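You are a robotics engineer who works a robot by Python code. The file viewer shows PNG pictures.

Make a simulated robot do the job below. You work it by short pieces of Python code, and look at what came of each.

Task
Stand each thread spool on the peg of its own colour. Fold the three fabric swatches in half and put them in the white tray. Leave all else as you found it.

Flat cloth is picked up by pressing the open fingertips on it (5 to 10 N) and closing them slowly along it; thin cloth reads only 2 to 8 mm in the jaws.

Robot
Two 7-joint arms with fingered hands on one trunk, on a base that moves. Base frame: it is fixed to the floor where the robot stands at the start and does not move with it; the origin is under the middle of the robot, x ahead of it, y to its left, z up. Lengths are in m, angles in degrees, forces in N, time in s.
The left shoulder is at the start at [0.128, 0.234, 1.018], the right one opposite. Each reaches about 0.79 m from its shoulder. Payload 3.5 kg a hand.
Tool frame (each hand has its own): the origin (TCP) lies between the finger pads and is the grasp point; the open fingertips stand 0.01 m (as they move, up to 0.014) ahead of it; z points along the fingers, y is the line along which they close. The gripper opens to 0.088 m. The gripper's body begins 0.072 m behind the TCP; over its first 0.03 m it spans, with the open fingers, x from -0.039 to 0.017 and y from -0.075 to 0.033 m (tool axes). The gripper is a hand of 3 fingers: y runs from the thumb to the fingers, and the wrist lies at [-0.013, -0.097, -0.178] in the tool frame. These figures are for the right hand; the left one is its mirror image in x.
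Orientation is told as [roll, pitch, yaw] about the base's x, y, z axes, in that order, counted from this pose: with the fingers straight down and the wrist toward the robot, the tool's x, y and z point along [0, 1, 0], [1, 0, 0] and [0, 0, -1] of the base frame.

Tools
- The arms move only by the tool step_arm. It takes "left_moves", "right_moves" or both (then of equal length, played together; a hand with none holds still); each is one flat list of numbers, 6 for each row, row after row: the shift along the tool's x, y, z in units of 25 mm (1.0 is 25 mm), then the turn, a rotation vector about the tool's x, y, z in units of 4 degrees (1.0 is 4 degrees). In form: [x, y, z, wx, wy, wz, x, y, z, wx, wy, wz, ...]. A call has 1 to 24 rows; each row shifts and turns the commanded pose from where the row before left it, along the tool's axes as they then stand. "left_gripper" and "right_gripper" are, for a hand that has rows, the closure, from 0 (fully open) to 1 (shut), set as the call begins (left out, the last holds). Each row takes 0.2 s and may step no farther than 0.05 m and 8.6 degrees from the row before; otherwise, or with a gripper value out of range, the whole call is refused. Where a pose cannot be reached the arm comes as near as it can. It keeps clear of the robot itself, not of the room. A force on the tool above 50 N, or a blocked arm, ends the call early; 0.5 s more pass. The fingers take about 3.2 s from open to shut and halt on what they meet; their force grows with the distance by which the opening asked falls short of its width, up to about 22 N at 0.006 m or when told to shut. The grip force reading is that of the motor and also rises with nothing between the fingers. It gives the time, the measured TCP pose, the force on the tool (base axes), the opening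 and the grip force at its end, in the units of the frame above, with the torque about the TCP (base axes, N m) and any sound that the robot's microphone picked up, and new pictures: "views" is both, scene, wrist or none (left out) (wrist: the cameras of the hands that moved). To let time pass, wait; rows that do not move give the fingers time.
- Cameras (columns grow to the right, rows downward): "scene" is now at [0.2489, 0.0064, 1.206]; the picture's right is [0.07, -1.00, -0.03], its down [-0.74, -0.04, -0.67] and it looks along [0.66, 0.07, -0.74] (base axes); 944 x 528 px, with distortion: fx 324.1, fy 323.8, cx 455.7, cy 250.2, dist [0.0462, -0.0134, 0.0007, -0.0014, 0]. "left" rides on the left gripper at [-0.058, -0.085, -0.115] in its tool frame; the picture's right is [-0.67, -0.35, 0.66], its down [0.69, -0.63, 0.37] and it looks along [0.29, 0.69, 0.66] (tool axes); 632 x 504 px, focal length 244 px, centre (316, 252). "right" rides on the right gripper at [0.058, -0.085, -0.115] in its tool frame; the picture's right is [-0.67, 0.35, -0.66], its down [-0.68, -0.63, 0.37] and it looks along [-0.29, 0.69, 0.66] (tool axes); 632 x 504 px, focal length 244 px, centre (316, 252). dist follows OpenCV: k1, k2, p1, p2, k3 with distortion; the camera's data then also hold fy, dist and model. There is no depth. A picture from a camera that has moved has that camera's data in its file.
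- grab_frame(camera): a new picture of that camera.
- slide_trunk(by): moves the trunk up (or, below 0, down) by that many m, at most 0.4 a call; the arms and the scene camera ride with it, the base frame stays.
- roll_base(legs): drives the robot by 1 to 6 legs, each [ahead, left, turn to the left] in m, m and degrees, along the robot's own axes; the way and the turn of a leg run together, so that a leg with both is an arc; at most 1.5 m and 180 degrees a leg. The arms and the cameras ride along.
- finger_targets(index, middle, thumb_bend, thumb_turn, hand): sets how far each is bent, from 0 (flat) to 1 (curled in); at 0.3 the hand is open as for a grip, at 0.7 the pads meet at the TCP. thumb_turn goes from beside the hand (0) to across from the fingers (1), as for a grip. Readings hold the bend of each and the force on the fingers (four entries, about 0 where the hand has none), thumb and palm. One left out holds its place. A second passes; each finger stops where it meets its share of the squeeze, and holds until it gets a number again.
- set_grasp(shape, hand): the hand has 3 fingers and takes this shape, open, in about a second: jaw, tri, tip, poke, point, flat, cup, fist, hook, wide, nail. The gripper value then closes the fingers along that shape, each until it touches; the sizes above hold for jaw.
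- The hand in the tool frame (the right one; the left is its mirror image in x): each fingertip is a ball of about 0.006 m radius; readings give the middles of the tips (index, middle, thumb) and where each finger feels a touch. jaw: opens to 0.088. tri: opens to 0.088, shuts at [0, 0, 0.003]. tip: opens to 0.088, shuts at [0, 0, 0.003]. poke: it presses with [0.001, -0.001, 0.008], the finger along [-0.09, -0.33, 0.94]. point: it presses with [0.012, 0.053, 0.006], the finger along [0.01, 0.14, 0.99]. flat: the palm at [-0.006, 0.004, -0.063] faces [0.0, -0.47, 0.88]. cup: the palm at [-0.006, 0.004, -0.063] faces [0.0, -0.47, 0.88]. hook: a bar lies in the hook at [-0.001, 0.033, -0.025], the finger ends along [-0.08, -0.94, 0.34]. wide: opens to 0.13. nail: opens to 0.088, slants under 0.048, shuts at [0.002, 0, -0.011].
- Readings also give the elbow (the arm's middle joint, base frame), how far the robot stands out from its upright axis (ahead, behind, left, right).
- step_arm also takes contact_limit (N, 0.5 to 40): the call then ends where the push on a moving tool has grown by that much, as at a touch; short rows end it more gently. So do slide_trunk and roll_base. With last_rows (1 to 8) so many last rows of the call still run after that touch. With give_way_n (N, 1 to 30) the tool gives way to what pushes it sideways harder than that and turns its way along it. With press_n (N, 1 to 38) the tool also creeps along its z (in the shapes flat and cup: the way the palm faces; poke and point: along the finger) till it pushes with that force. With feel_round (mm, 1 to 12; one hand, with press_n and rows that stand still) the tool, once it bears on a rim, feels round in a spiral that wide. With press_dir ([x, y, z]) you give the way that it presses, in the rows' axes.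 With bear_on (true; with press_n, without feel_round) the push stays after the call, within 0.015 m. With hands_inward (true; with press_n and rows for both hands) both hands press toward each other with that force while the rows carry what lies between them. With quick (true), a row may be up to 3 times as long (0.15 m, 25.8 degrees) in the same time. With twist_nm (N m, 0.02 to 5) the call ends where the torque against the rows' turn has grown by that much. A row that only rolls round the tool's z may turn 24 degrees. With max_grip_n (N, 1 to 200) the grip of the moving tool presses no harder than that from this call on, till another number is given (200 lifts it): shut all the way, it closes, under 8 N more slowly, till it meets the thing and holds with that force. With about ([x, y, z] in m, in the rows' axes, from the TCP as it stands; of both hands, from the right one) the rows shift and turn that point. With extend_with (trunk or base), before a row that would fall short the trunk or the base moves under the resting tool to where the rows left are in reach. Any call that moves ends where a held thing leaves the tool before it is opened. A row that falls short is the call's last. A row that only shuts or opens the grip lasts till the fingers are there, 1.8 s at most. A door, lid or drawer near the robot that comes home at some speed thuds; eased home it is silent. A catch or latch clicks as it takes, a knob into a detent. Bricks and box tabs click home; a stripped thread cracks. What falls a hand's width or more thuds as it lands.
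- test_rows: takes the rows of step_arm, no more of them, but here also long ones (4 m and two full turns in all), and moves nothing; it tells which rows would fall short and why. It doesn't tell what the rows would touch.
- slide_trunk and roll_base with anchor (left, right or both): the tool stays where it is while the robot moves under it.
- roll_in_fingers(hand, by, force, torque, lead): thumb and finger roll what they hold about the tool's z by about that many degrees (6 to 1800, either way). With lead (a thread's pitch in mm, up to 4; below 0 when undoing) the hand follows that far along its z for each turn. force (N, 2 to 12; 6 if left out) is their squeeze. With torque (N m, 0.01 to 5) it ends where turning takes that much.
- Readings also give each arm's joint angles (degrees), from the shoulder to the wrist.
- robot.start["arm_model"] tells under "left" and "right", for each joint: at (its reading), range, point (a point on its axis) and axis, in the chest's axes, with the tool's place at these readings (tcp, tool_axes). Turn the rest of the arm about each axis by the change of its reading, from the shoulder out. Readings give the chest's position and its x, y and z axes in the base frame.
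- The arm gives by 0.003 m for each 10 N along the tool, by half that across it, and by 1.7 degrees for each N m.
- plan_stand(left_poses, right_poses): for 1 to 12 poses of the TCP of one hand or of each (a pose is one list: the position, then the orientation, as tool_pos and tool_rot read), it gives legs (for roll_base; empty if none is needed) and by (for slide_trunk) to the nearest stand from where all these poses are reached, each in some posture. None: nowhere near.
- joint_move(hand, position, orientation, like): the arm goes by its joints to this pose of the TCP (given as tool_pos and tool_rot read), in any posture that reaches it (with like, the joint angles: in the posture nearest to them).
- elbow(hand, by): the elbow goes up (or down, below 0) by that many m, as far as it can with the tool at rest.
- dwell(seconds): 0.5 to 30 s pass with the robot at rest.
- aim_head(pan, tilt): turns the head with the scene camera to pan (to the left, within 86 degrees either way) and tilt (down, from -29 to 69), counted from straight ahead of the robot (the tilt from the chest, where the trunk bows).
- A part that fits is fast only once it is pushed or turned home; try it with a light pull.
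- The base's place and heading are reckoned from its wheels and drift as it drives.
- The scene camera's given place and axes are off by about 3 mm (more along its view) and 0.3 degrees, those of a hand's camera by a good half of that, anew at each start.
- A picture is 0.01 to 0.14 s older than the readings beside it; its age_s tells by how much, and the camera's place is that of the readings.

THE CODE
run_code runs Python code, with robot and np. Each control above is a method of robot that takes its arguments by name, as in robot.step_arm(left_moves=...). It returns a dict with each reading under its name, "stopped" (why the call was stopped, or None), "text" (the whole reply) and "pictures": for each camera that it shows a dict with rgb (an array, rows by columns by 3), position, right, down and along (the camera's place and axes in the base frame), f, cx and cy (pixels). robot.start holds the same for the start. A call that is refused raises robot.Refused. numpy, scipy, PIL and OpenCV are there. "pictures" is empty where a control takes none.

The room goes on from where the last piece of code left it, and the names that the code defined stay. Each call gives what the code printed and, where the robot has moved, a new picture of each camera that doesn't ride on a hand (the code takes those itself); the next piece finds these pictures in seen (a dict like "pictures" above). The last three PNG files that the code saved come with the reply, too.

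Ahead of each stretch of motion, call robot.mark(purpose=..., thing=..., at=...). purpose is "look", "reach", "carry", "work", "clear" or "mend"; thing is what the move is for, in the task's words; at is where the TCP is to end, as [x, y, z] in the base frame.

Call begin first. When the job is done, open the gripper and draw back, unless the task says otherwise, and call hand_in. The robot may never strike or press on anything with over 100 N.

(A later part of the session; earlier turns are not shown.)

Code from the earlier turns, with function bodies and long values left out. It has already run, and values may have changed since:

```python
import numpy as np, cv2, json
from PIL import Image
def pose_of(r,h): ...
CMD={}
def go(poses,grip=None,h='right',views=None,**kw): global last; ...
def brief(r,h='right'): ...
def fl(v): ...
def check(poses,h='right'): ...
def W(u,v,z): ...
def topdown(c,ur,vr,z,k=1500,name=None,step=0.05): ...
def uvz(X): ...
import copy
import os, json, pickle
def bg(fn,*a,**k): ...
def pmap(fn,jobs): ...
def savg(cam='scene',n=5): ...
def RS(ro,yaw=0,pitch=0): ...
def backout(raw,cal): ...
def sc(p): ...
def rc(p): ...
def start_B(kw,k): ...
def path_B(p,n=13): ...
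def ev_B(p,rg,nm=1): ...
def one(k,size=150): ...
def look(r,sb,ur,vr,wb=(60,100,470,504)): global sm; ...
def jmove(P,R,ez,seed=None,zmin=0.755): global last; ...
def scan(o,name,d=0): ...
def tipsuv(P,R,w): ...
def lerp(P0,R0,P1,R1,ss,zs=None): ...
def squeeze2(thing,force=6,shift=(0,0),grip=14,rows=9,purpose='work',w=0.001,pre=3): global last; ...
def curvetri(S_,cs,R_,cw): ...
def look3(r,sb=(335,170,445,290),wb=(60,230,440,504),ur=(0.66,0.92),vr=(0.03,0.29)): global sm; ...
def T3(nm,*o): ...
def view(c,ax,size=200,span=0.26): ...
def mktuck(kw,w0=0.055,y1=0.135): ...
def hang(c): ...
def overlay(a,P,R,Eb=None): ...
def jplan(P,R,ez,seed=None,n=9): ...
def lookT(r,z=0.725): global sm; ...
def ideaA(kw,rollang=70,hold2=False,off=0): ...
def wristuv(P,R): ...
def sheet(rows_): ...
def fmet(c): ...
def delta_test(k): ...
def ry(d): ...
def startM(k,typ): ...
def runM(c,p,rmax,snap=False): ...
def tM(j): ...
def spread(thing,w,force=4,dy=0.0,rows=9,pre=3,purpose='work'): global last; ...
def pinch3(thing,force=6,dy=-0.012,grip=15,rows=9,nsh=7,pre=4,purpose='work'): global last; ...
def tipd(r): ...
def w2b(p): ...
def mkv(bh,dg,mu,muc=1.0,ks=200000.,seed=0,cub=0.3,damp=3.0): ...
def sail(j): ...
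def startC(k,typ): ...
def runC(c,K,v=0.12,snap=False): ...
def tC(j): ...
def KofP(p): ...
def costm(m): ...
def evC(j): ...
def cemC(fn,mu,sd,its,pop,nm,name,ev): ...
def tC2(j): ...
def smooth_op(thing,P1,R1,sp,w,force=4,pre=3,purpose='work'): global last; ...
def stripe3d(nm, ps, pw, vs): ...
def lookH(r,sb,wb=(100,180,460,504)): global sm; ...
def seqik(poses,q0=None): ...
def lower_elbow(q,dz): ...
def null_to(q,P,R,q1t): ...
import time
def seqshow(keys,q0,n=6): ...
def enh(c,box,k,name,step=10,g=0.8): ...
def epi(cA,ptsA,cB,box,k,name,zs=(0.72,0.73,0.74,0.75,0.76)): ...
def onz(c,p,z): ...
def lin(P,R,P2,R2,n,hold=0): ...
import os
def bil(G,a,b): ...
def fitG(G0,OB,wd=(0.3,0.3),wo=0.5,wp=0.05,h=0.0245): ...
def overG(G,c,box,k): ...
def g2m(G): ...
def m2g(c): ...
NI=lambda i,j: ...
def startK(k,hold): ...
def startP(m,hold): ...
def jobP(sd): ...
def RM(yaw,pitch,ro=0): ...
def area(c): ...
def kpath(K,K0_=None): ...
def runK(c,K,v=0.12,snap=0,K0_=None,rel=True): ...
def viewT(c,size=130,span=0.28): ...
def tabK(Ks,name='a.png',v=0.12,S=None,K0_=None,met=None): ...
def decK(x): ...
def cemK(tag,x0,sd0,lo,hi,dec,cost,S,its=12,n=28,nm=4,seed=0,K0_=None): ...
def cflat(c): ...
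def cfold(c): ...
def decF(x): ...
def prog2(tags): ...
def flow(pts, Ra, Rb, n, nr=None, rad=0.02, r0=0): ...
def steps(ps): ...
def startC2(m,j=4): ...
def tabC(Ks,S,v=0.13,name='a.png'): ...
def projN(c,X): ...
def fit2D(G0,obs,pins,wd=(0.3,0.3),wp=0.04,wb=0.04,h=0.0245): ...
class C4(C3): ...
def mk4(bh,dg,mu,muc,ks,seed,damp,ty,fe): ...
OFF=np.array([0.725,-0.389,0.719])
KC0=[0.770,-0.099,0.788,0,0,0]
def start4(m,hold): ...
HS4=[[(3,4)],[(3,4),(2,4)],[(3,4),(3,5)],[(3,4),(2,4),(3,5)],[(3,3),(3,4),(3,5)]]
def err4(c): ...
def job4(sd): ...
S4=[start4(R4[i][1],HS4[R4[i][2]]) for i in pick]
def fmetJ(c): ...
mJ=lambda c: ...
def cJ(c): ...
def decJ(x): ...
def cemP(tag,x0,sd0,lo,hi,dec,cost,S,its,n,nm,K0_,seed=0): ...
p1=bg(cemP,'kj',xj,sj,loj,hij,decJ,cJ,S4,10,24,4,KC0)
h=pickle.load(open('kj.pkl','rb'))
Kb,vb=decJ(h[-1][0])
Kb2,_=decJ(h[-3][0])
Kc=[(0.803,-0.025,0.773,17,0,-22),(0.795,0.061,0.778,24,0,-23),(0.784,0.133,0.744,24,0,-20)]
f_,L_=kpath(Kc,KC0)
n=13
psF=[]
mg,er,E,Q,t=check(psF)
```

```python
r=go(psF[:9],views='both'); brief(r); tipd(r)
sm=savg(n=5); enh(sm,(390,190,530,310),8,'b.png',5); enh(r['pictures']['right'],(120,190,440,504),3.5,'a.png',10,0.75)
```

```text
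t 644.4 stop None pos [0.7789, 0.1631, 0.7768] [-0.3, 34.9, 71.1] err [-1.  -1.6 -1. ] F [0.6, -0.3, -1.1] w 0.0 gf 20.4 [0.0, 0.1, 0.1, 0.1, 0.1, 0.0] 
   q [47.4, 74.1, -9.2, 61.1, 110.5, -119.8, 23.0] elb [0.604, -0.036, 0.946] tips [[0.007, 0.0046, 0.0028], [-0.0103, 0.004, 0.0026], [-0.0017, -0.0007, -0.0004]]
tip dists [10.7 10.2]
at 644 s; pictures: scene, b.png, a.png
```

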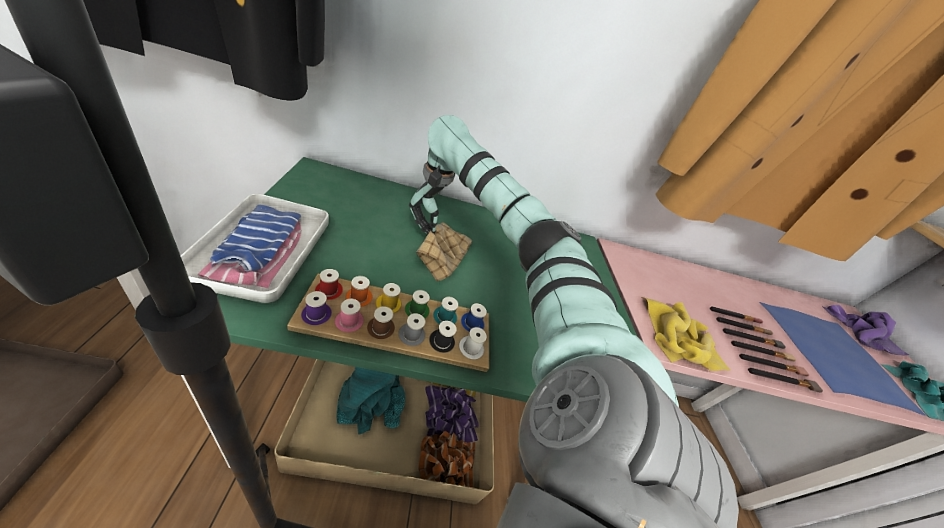

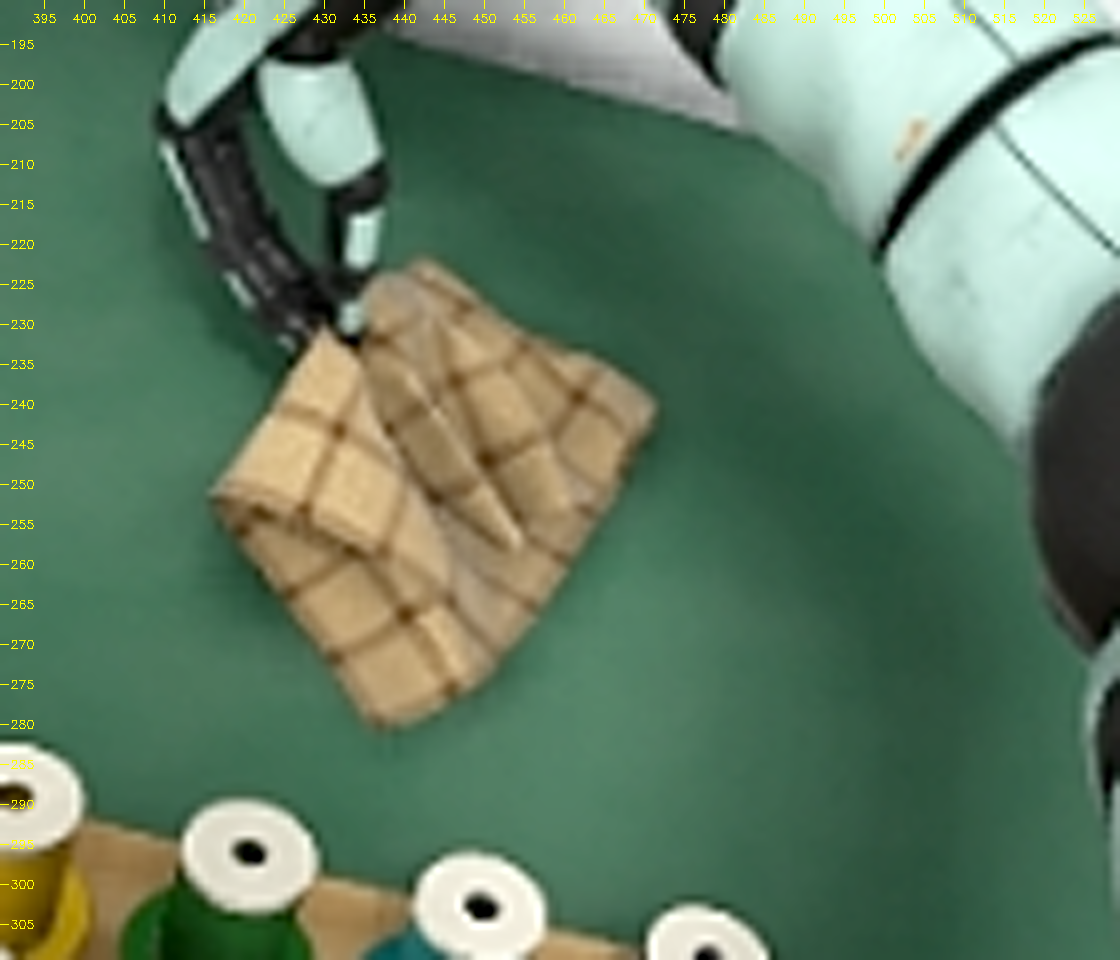

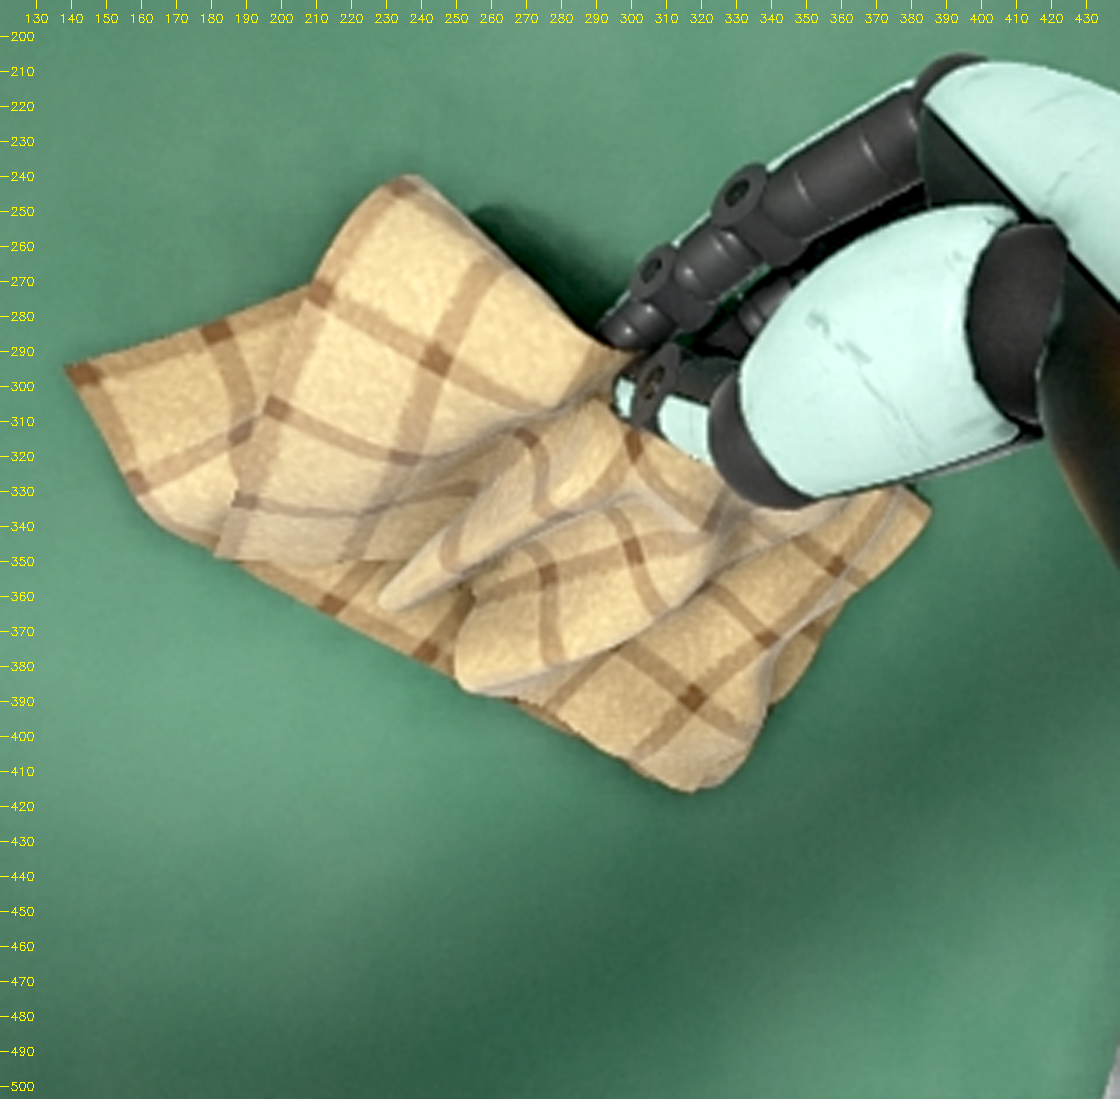

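```python
wm=savg('right',n=5); wB=rc(wm); sm=savg(n=8); sB=sc(sm); r_c12=r
enh(wm,(130,230,395,425),4.8,'a.png',10,0.9); enh(sm,(408,215,480,286),15,'b.png',5,0.9)
# what the model predicted at this point
def toRow9(c):
    c=copy.deepcopy(c); f,L=kpath(Kc,KC0); T=L/0.115
    for i in range(1,19):
        t=i/26; t=0.6*t+0.4*(3*t*t-2*t**3); q=f(t*L); c.move(q[:3]-OFF,RM(*q[3:]),T/26)
    c.move(c.P,t=0.3); return m2g(c)
GP=pmap(lambda k: toRow9(S4[k]),list(range(10)))
ims=[overG(G,wB,(120,210,410,440),1) for G in GP]
Image.fromarray(np.vstack([np.hstack(ims[:5]),np.hstack(ims[5:])])).save('c.png')
```

```text
at 644 s; pictures: a.png, b.png, c.png
```

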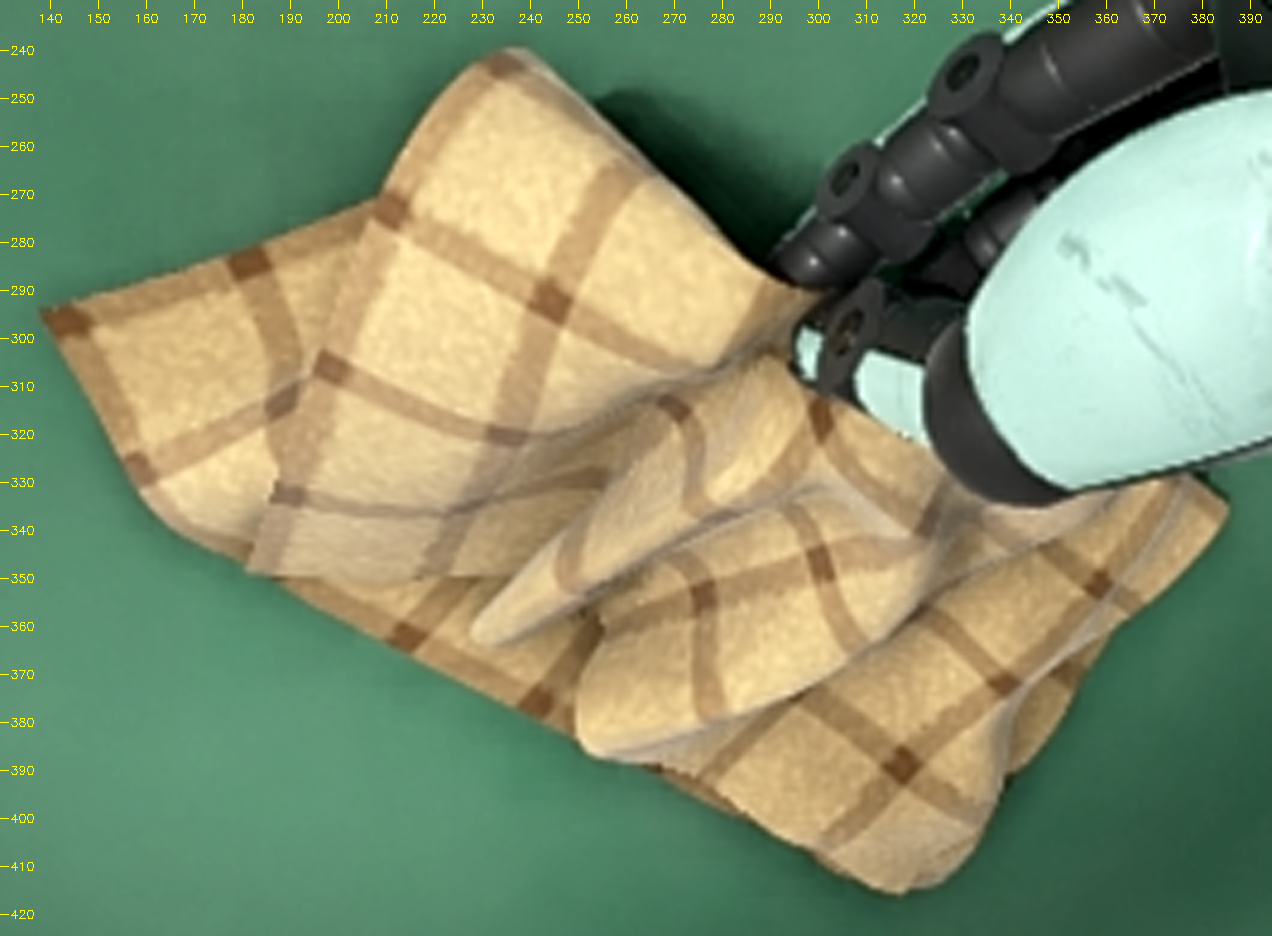

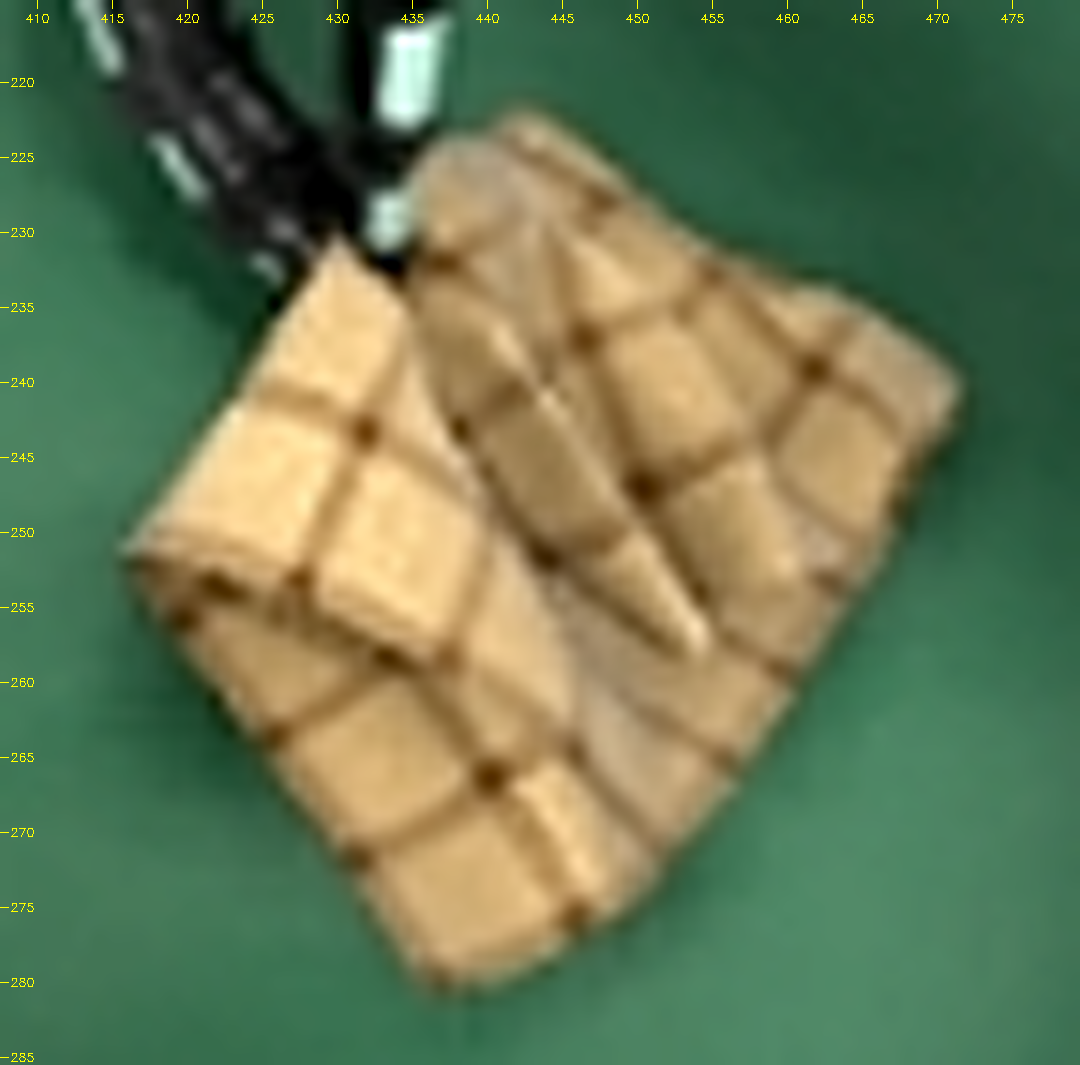

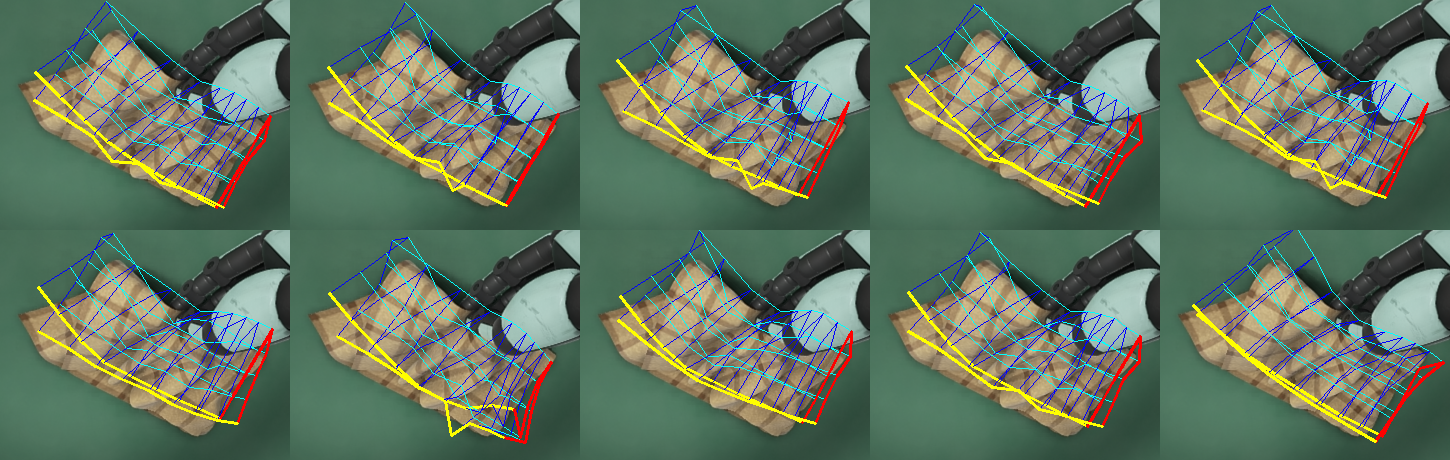

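```python
OWB={(0,4):(234,243),(0,5):(211,273),(0,6):(198,306),(0,7):(190,332),(0,8):(181,349),(1,4):(260,266),(1,5):(244,292),(1,6):(237,320),(1,7):(226,336),(1,8):(218,350),(2,6):(269,314),(2,7):(255,328),(3,5):(300,316),(3,6):(275,336),(3,7):(248,351),(3,8):(234,363),(5,8):(256,361),(5,7):(276,353),(5,6):(301,347),(5,5):(323,340),(6,8):(276,392),(6,7):(296,375),(6,6):(321,355),(6,5):(344,342),(7,8):(301,405),(7,7):(318,389),(7,6):(339,372),(7,5):(359,351),(7,4):(374,333),(8,8):(317,416),(8,7):(334,402),(8,4):(385,336),(0,0):(143,296),(1,0):(158,327),(0,1):(181,284),(1,1):(188,313),(3,0):(214,362),(4,0):(241,376),(5,0):(266,389)}
OSB={(0,0):(437,279.5),(0,1):(431,271.7),(0,2):(425.7,263.7),(0,3):(420,255.5),(1,0):(446,275.7),(1,1):(440.3,266.3),(1,2):(433,258.5),(2,0):(451.3,271),(2,1):(445.7,264.7),(3,0):(456,265.3),(4,0):(460,259.3),(5,0):(463,253.5),(0,4):(417,251.5),(0,5):(427.7,253.5),(1,5):(432,243.3),(0,6):(437.3,258),(1,6):(440,248),(3,8):(454,258),(3,7):(448,250.5),(3,6):(442.5,240.5),(5,7):(450.5,246.7),(5,6):(446.5,237),(6,7):(458,244),(7,7):(462,239),(8,8):(471.5,240),(7,6):(455,233),(7,5):(447.5,228),(7,8):(468,243)}
for k in OWB:
    if k in OSB: T3(str(k),(wB,OWB[k]),(sB,OSB[k]))
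def errB(G):
    e=[]
    for c,O,w in [(wB,OWB,0.75),(sB,OSB,2.3)]:
        X=np.array([bil(G,min(i+0.12,8),min(k+0.12,8)) for i,k in O]); e+=list(w*np.linalg.norm(projN(c,X)-np.array(list(O.values()),float),axis=1))
    return float(np.mean(e))
def play9(c):
    f,L=kpath(Kc,KC0); T=L/0.115
    for i in range(1,19):
        t=i/26; t=0.6*t+0.4*(3*t*t-2*t**3); q=f(t*L); c.move(q[:3]-OFF,RM(*q[3:]),T/26)
    c.move(c.P,t=0.25); return c
print([round(errB(G),1) for G in GP])
def job5(sd):
    rg=np.random.default_rng(sd+1000); m=dict(bh=rg.uniform(0.008,0.026),dg='TTF'[rg.integers(3)],mu=rg.uniform(0.6,1.4),muc=rg.uniform(0.6,2.2),ks=[20000.,60000.,120000.][rg.integers(3)],seed=sd,damp=rg.uniform(4,9),ty=rg.uniform(0.1,1.0),fe=rg.uniform(0.0,0.5)); h=int(rg.integers(5))
    try: c=start4(m,HS4[h]); e0=err4(c); e=errB(m2g(play9(c)))
    except Exception: e=99; e0=99
    return (float(e) if np.isfinite(e) else 99,float(e0),m,h)
def bigjob(fn,jobs,tag): pickle.dump(pmap(fn,jobs),open(tag+'.pkl','wb'))
if os.path.exists('r5.pkl'): os.remove('r5.pkl')
p1=bg(bigjob,job5,list(range(260)),'r5')
for _ in range(56):
    time.sleep(5)
    if os.path.exists('r5.pkl'): break
print(os.path.exists('r5.pkl'))
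```

```text
(0, 4) [0.7435 0.0846 0.7448] [0.9 0.3]
(0, 5) [0.7359 0.0619 0.7535] [0. 0.]
(0, 6) [0.7347 0.0391 0.7488] [0.5 0.1]
(1, 5) [0.7573 0.058  0.7664] [0.3 0.1]
(1, 6) [0.7598 0.0379 0.7572] [0.5 0.1]
(3, 6) [0.7863 0.0344 0.759 ] [2.4 0.7]
(3, 7) [0.7749 0.016  0.7443] [3.3 0.9]
(3, 8) [ 0.771  -0.0015  0.7298] [1.9 0.6]
(5, 7) [0.7988 0.0123 0.7361] [0.1 0. ]
(5, 6) [0.81   0.0268 0.7527] [0.7 0.2]
(6, 7) [ 0.8236 -0.0058  0.7297] [0.3 0.1]
(7, 8) [ 0.8363 -0.0301  0.7303] [0.7 0.2]
(7, 7) [ 0.8471 -0.0147  0.7298] [0.1 0. ]
(7, 6) [0.8592 0.0048 0.7338] [0.9 0.3]
(7, 5) [0.8741 0.0252 0.732 ] [0.9 0.3]
(8, 8) [ 0.8555 -0.0395  0.7278] [0.2 0. ]
(0, 0) [0.6984 0.0295 0.7211] [0.3 0.1]
(1, 0) [0.7138 0.0115 0.7235] [0.1 0. ]
(0, 1) [0.7184 0.0443 0.7201] [0.9 0.3]
(1, 1) [0.7297 0.0279 0.7317] [0.3 0.1]
(3, 0) [ 0.7581 -0.0088  0.7201] [0.3 0.1]
(4, 0) [ 0.7816 -0.0167  0.7204] [0.3 0.1]
(5, 0) [ 0.8044 -0.0231  0.7216] [1.5 0.4]
[16.2, 15.6, 17.8, 17.5, 17.7, 20.6, 18.6, 20.3, 18.8, 17.7]
True
at 644 s; pictures: none, as the robot has not moved
```

```python
time.sleep(2); R5=pickle.load(open('r5.pkl','rb')); R5.sort(key=lambda a:a[0]+0.3*a[1])
for e,e0,m,h in R5[:16]: print(round(e,1),round(e0,1),{k:(round(v,3) if isinstance(v,float) else v) for k,v in m.items()},h)
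S5=[play9(start4(m,HS4[h])) for e,e0,m,h in R5[:10]]
ims=[overG(m2g(c),wB,(120,210,410,440),1) for c in S5]
Image.fromarray(np.vstack([np.hstack(ims[:5]),np.hstack(ims[5:])])).save('c.png')
Pm,Rm=pose_of(r_c12,'right'); print(np.round([uvz(Pm+Rm@np.array(t)) for t in r_c12['right_fingertips']],4))
pinsB=[(2.6,4.2,uvz(Pm+Rm@np.array([0,0.002,-0.004])))]
GB0=m2g(S5[0]).copy()
GFB={'a':fit2D(GB0,[(wB,OWB,0.25),(sB,OSB,0.8)],pinsB,(0.7,0.05),wp=0.03),'b':fit2D(GB0,[(wB,OWB,0.25),(sB,OSB,0.8)],pinsB,(0.05,0.7),wp=0.03)}
Image.fromarray(np.vstack([np.hstack([overG(GFB[k],wB,(120,220,410,430),3),overG(GFB[k],sB,(405,215,485,285),9)]) for k in 'ab'])).save('a.png')
print(np.round(GFB['a'][...,2]*1000-719).astype(int))
```

```text
9.4 9.3 {'bh': 0.022, 'dg': 'T', 'mu': 1.138, 'muc': 1.316, 'ks': 20000.0, 'seed': 13, 'damp': 7.561, 'ty': 0.316, 'fe': 0.262} 3
9.2 10.7 {'bh': 0.017, 'dg': 'T', 'mu': 1.066, 'muc': 1.511, 'ks': 20000.0, 'seed': 218, 'damp': 6.106, 'ty': 0.765, 'fe': 0.304} 1
9.7 9.8 {'bh': 0.022, 'dg': 'T', 'mu': 1.08, 'muc': 1.221, 'ks': 20000.0, 'seed': 151, 'damp': 8.559, 'ty': 0.286, 'fe': 0.341} 1
9.6 10.2 {'bh': 0.018, 'dg': 'T', 'mu': 1.147, 'muc': 0.894, 'ks': 20000.0, 'seed': 200, 'damp': 5.622, 'ty': 0.425, 'fe': 0.155} 3
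9.9 9.6 {'bh': 0.022, 'dg': 'T', 'mu': 1.213, 'muc': 0.822, 'ks': 20000.0, 'seed': 205, 'damp': 8.081, 'ty': 0.374, 'fe': 0.02} 3
10.5 9.1 {'bh': 0.024, 'dg': 'T', 'mu': 1.397, 'muc': 1.741, 'ks': 20000.0, 'seed': 32, 'damp': 7.007, 'ty': 0.424, 'fe': 0.017} 3
10.5 9.1 {'bh': 0.026, 'dg': 'T', 'mu': 1.34, 'muc': 1.31, 'ks': 20000.0, 'seed': 60, 'damp': 5.166, 'ty': 0.186, 'fe': 0.159} 1
10.9 8.8 {'bh': 0.016, 'dg': 'T', 'mu': 1.318, 'muc': 2.188, 'ks': 60000.0, 'seed': 14, 'damp': 6.557, 'ty': 0.31, 'fe': 0.422} 1
11.5 8.5 {'bh': 0.025, 'dg': 'T', 'mu': 1.221, 'muc': 1.51, 'ks': 20000.0, 'seed': 238, 'damp': 5.101, 'ty': 0.47, 'fe': 0.226} 3
10.9 10.8 {'bh': 0.017, 'dg': 'T', 'mu': 0.94, 'muc': 0.676, 'ks': 20000.0, 'seed': 87, 'damp': 6.667, 'ty': 0.83, 'fe': 0.208} 1
11.9 9.0 {'bh': 0.023, 'dg': 'T', 'mu': 0.852, 'muc': 1.891, 'ks': 20000.0, 'seed': 187, 'damp': 8.07, 'ty': 0.784, 'fe': 0.187} 3
11.3 11.0 {'bh': 0.016, 'dg': 'T', 'mu': 0.946, 'muc': 1.102, 'ks': 20000.0, 'seed': 59, 'damp': 6.948, 'ty': 0.951, 'fe': 0.369} 1
12.3 7.8 {'bh': 0.02, 'dg': 'T', 'mu': 1.151, 'muc': 1.389, 'ks': 60000.0, 'seed': 171, 'damp': 6.642, 'ty': 0.917, 'fe': 0.09} 1
12.4 8.8 {'bh': 0.017, 'dg': 'T', 'mu': 1.37, 'muc': 0.972, 'ks': 60000.0, 'seed': 194, 'damp': 7.169, 'ty': 0.398, 'fe': 0.302} 1
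12.3 9.6 {'bh': 0.011, 'dg': 'T', 'mu': 1.257, 'muc': 1.648, 'ks': 60000.0, 'seed': 160, 'damp': 6.108, 'ty': 0.739, 'fe': 0.26} 3
12.7 9.1 {'bh': 0.025, 'dg': 'T', 'mu': 0.968, 'muc': 1.536, 'ks': 20000.0, 'seed': 56, 'damp': 7.729, 'ty': 0.81, 'fe': 0.142} 1
[[0.7878 0.0698 0.7718]
 [0.8032 0.0619 0.7724]
 [0.7945 0.0638 0.7775]]
cost 134.6
cost 128.1
[[ 0  0  2  8 27 34 34 22  9]
 [ 5 18 24 28 40 48 38 23  6]
 [ 3 16 34 49 59 52 28 11  3]
 [ 1 17 33 48 63 40 37 30 21]
 [ 1  8 21 35 50 39 14  6  0]
 [ 1  4 12 24 37 33 12  2  0]
 [ 0  4  9 17 27 22  5  2  0]
 [ 0  4  9 16 21 11  4  6  3]
 [ 0  3  7 10  9 11 10  7  0]]
at 644 s; pictures: c.png, a.png
```

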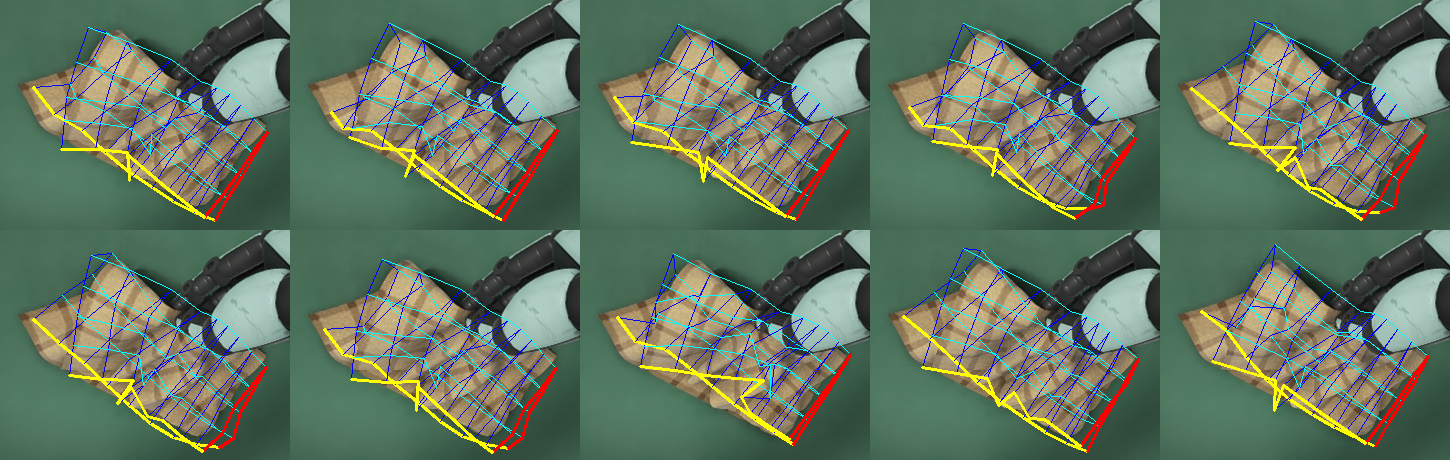

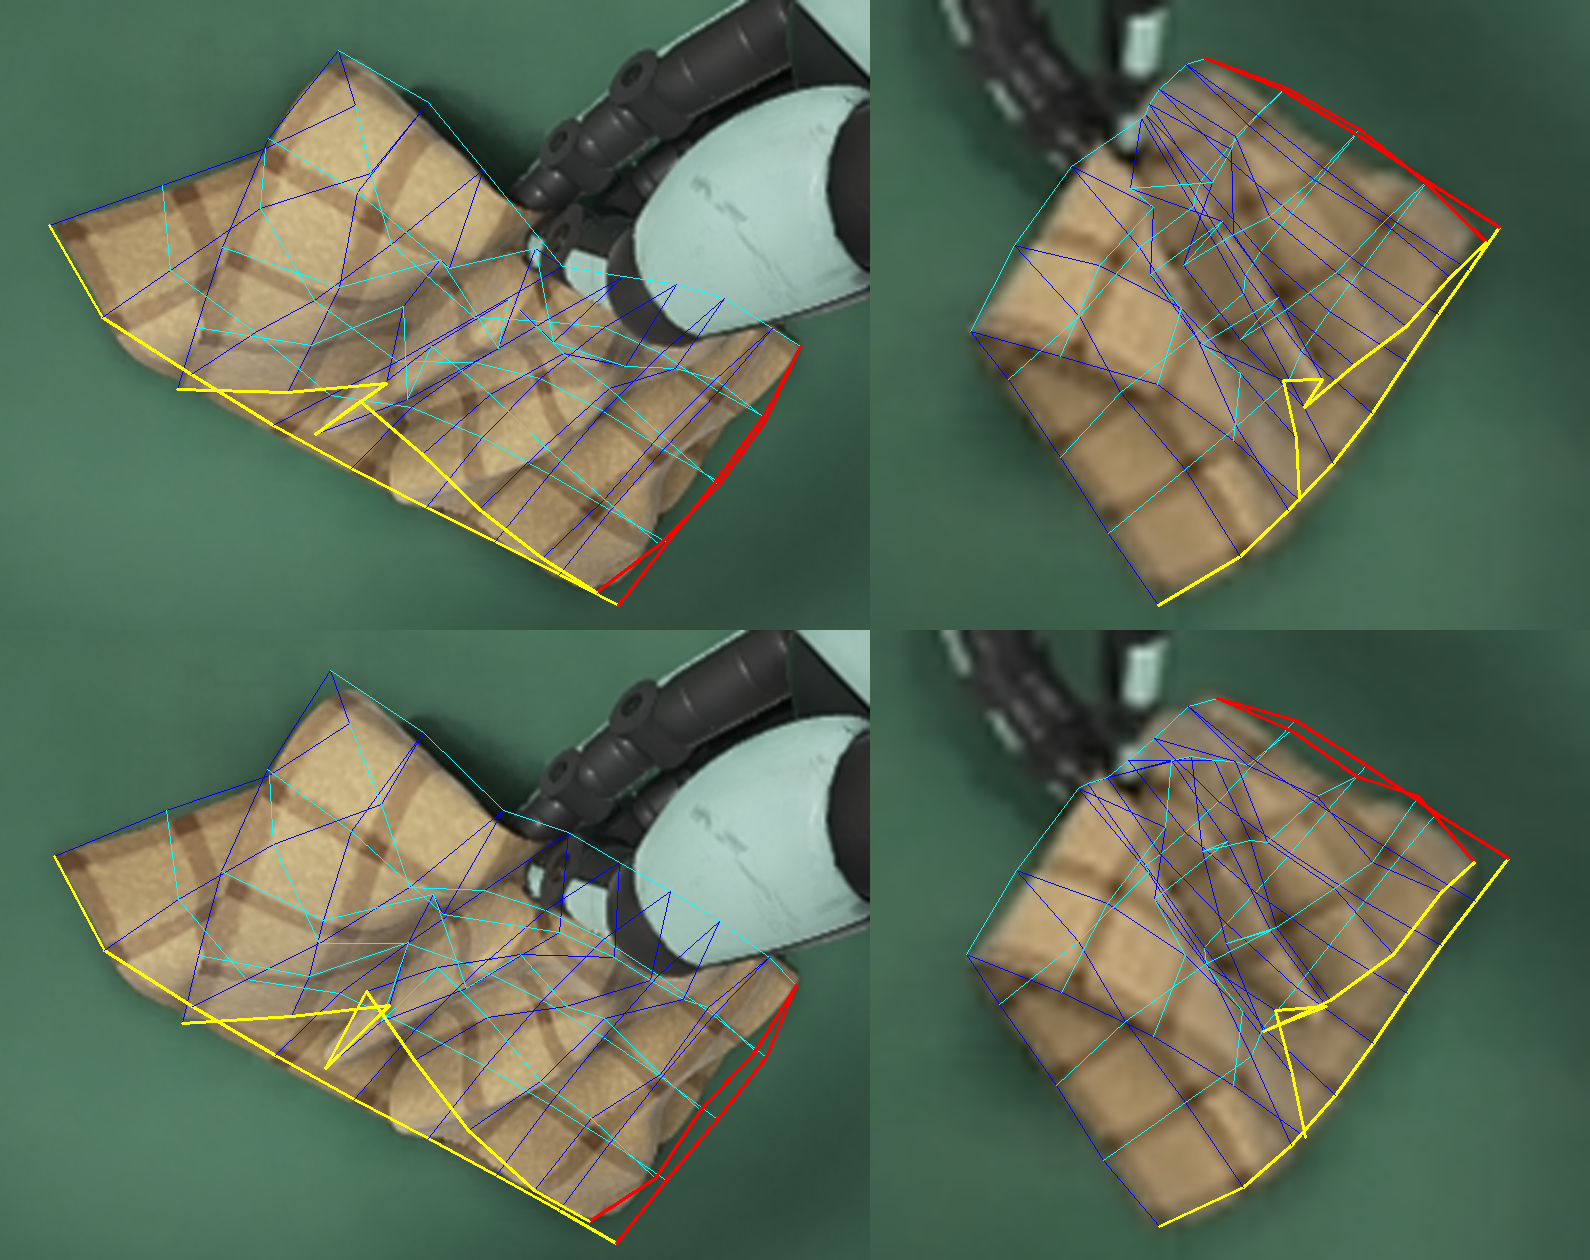

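```python
KD0=[0.7945,0.066,0.7775,0,0,0]
def attract(c,G,t=0.5,k=1500,mask=None):
    T=g2m(G); d=c.damp; c.damp=45; w=np.ones((81,1)) if mask is None else mask
    tg=c.P+c.loc@c.R.T
    for i in range(int(t*1000)):
        c.v=c.v+0.001*k*min(1,i/200)*w*np.clip(T-c.x,-0.01,0.01); c.step(tg if len(c.held) else None)
    c.damp=d
mask=np.zeros((9,9,1)); 
for (i,k) in list(OWB)+list(OSB): mask[i,k]=1
mask=np.maximum(mask,0.15)[:,::-1].reshape(81,1)
def startD(c):
    c=copy.deepcopy(c); c.move(np.array(KD0[:3])-OFF,t=0.1); attract(c,GFB['a'],0.5,3000,mask); c.move(c.P,t=0.3); return c
SD=[startD(c) for c in S5]; print([round(errB(m2g(c)),1) for c in SD]); print([mJ(c) for c in SD])
t0=time.time()
tabK([[(0.79,0.105,0.763,0,0,0),(0.784,0.133,0.744,0,0,3)],
[(0.795,0.085,0.755,0,0,0),(0.795,0.09,0.738,0,0,3)],
[(0.795,0.10,0.765,0,0,0),(0.795,0.105,0.745,0,0,3),(0.795,0.075,0.735,0,0,10)],
[(0.82,0.09,0.765,10,0,0),(0.86,0.10,0.742,15,0,3)],
[(0.78,0.10,0.765,-10,0,0),(0.76,0.13,0.742,-15,0,3)],
[(0.80,0.10,0.76,25,0,0),(0.80,0.12,0.74,35,0,3)]],v=0.10,S=SD,K0_=KD0,met=mJ); print(time.time()-t0)
```

```text
[7.9, 8.0, 9.6, 7.9, 9.6, 9.4, 7.6, 9.3, 10.0, 10.6]
['14 21 37 21 45 59', '14 20 22 21 44 59', '14 20 35 22 46 59', '14 22 26 17 44 59', '14 23 39 19 46 59', '15 22 38 23 47 59', '15 21 36 25 45 59', '16 21 33 17 42 59', '14 21 36 20 46 59', '13 21 37 18 45 59']
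35.657143115997314
at 644 s; pictures: a.png
```

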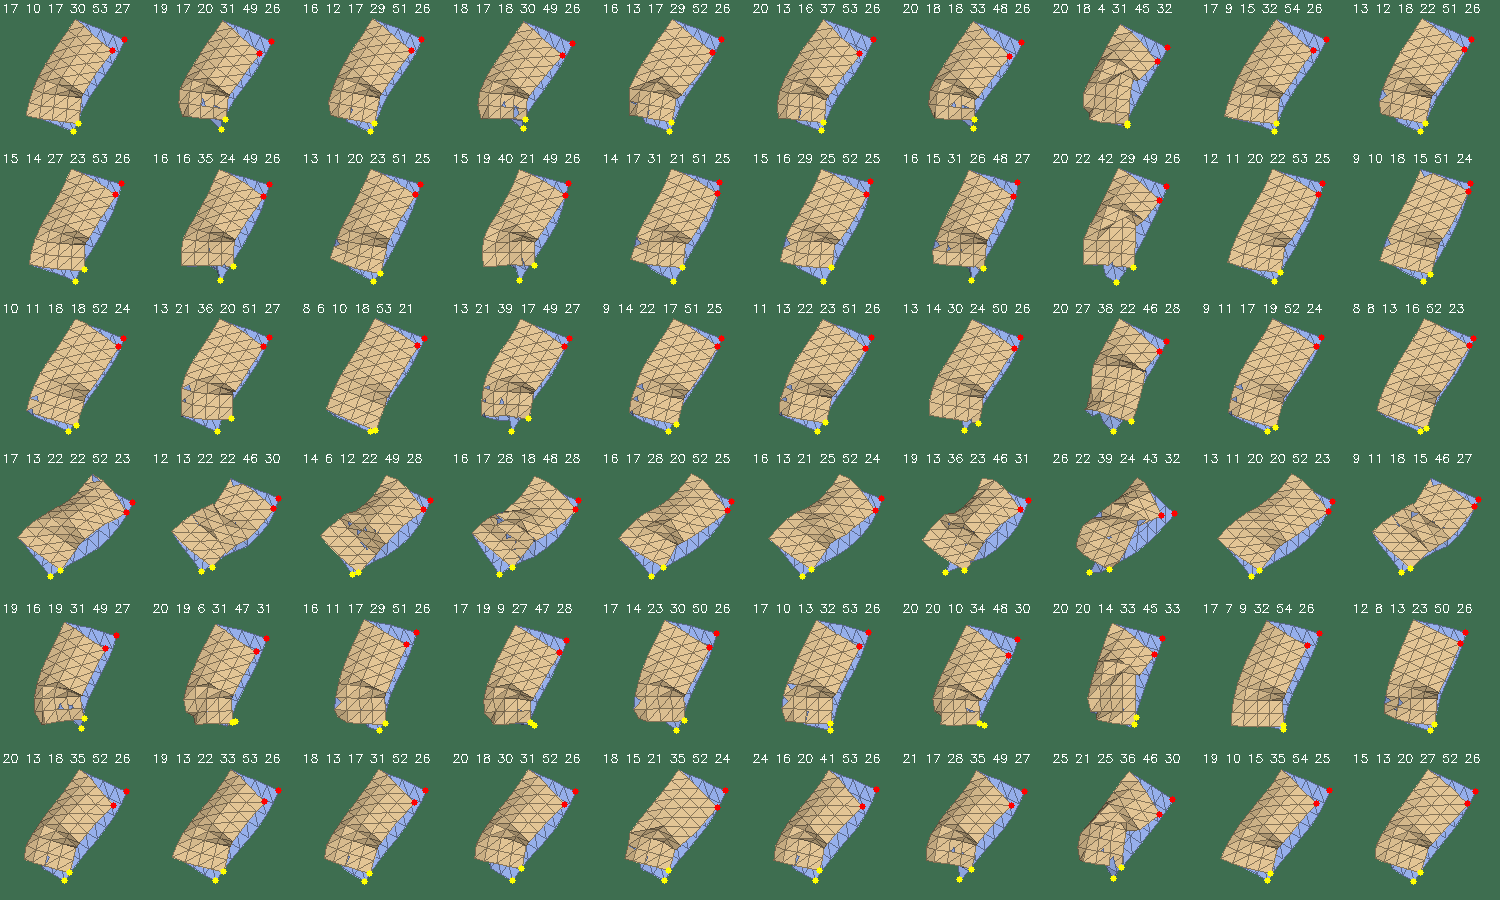

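```python
def decD(x): return [(x[0],x[1],x[2],x[3],0,x[4]),(x[5],x[6],x[7],x[8],0,x[9]),(x[10],x[11],0.736,x[12],0,x[13])],0.10
xd=np.array([0.795,0.10,0.762,0,0, 0.795,0.105,0.745,0,3, 0.795,0.07,0,10.])
sdd=np.array([0.015,0.02,0.012,14,8, 0.018,0.02,0.008,14,8, 0.018,0.02,14,10])
lod=np.array([0.77,0.03,0.74,-35,-10, 0.77,0.02,0.736,-35,-8, 0.77,0.0,-35,-5]); hid=np.array([0.85,0.17,0.81,35,35, 0.86,0.17,0.79,35,35, 0.86,0.16,35,35])
def cD(c):
    f=fmetJ(c); return f[0]+0.2*(f[2]+f[3])+1.0*max(50-f[4],0)+0.15*max(f[5]-20,0)
p1=bg(cemP,'kd',xd,sdd,lod,hid,decD,cD,SD,8,24,4,KD0)
time.sleep(290); prog2(['kd'])
```

```text
kd 3 [(19, 18, 26), (20, 19, 25), (20, 21, 24)]
[0.787, 0.122, 0.764, -7.794, -1.939, 0.791, 0.108, 0.749, 6.748, -4.013, 0.788, 0.088, 10.636, 2.273]
[0.011, 0.017, 0.009, 15.217, 6.157, 0.014, 0.014, 0.007, 10.048, 5.771, 0.014, 0.016, 11.82, 6.973]
at 644 s; pictures: none, as the robot has not moved
```

```python
for _ in range(50):
    if len(pickle.load(open('kd.pkl','rb')))>=8: break
    time.sleep(5)
prog2(['kd']); h=pickle.load(open('kd.pkl','rb')); Kd,_=decD(h[-1][0])
tabK([Kd,decD(h[-3][0])[0]],v=0.10,S=SD,K0_=KD0,met=mJ)
```

```text
kd 6 [(19, 18, 26), (20, 19, 25), (20, 21, 24), (23, 23, 27), (15, 14, 21), (14, 14, 20)]
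[0.789, 0.115, 0.761, -0.685, -1.661, 0.782, 0.113, 0.748, 0.321, -4.757, 0.803, 0.092, 17.607, -3.089]
[0.01, 0.011, 0.009, 15.193, 5.704, 0.01, 0.013, 0.005, 7.768, 3.851, 0.013, 0.011, 9.015, 4.778]
at 644 s; pictures: a.png
```

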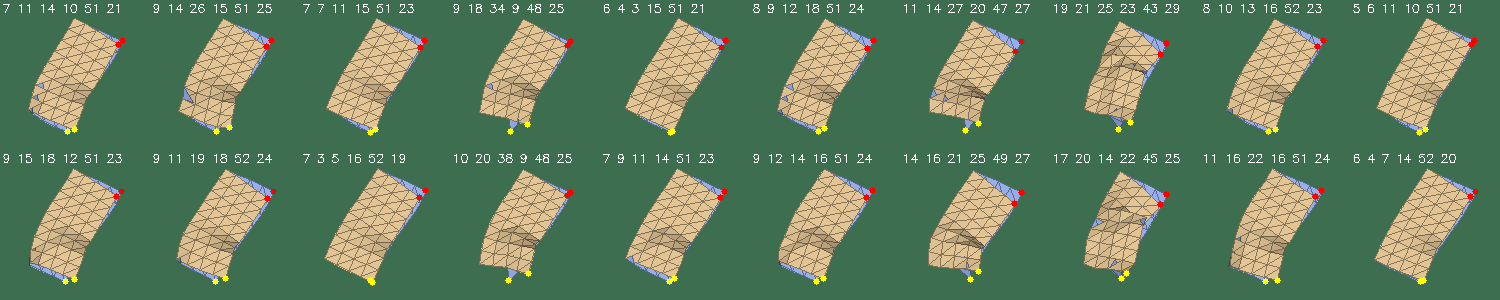

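```python
print(np.round(Kd,3))
try: os.waitpid(p1,os.WNOHANG)
except Exception: pass
P,R=CMD['right']
Ke=[(0.789,0.116,0.760,0,0,-1),(0.785,0.113,0.747,2,0,-2),(0.801,0.088,0.738,15,0,0)]
f_,L_=kpath(Ke,KD0); n=9; ps=[]
for i in range(1,n+1):
    t=i/n; t=0.6*t+0.4*(3*t*t-2*t**3); q=f_(t*L_); ps.append((W(*q[:3]),RS(0,-64+q[3],-35+q[5])))
print(steps(ps)); mg,er,E,Q,t=check(ps); print(mg,er,t,E[:,2].min())
robot.mark(purpose='work',thing='fold the checked fabric swatch in half',at=fl(ps[-1][0]))
r=go(ps,views='both'); brief(r); tipd(r)
sm=savg(n=5); enh(sm,(380,200,490,300),10,'b.png',5); enh(r['pictures']['right'],(100,170,440,470),3.5,'a.png',10,0.75)
topdown(sc(sm),(0.66,0.92),(-0.06,0.18),0.724,3400,'c.png',step=0.025);
```

```text
[[ 0.789  0.115  0.761 -0.685  0.    -1.661]
 [ 0.782  0.113  0.748  0.321  0.    -4.757]
 [ 0.803  0.092  0.736 17.607  0.    -3.089]]
(np.float64(0.016), np.float64(4.1))
42.70886263047966 1.8510633923598505e-07 every row is in reach 0.9291885371086176
t 646.6 stop None pos [0.7835, 0.1854, 0.7369] [-0.1, 35.0, 55.8] err [-0.3 -1.7 -1.1] F [-1.1, -0.3, -2.3] w 0.0 gf 20.1 [0.0, 0.0, 0.1, 0.0, 0.0, 0.0] 
   q [52.1, 68.7, -13.2, 52.1, 102.3, -113.0, 30.8] elb [0.599, -0.007, 0.931] tips [[0.0074, 0.0036, 0.003], [-0.0103, 0.004, 0.0026], [-0.0017, -0.0007, -0.0004]]
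tip dists [10.6 10.2]
at 647 s; pictures: scene, b.png, a.png, c.png
```

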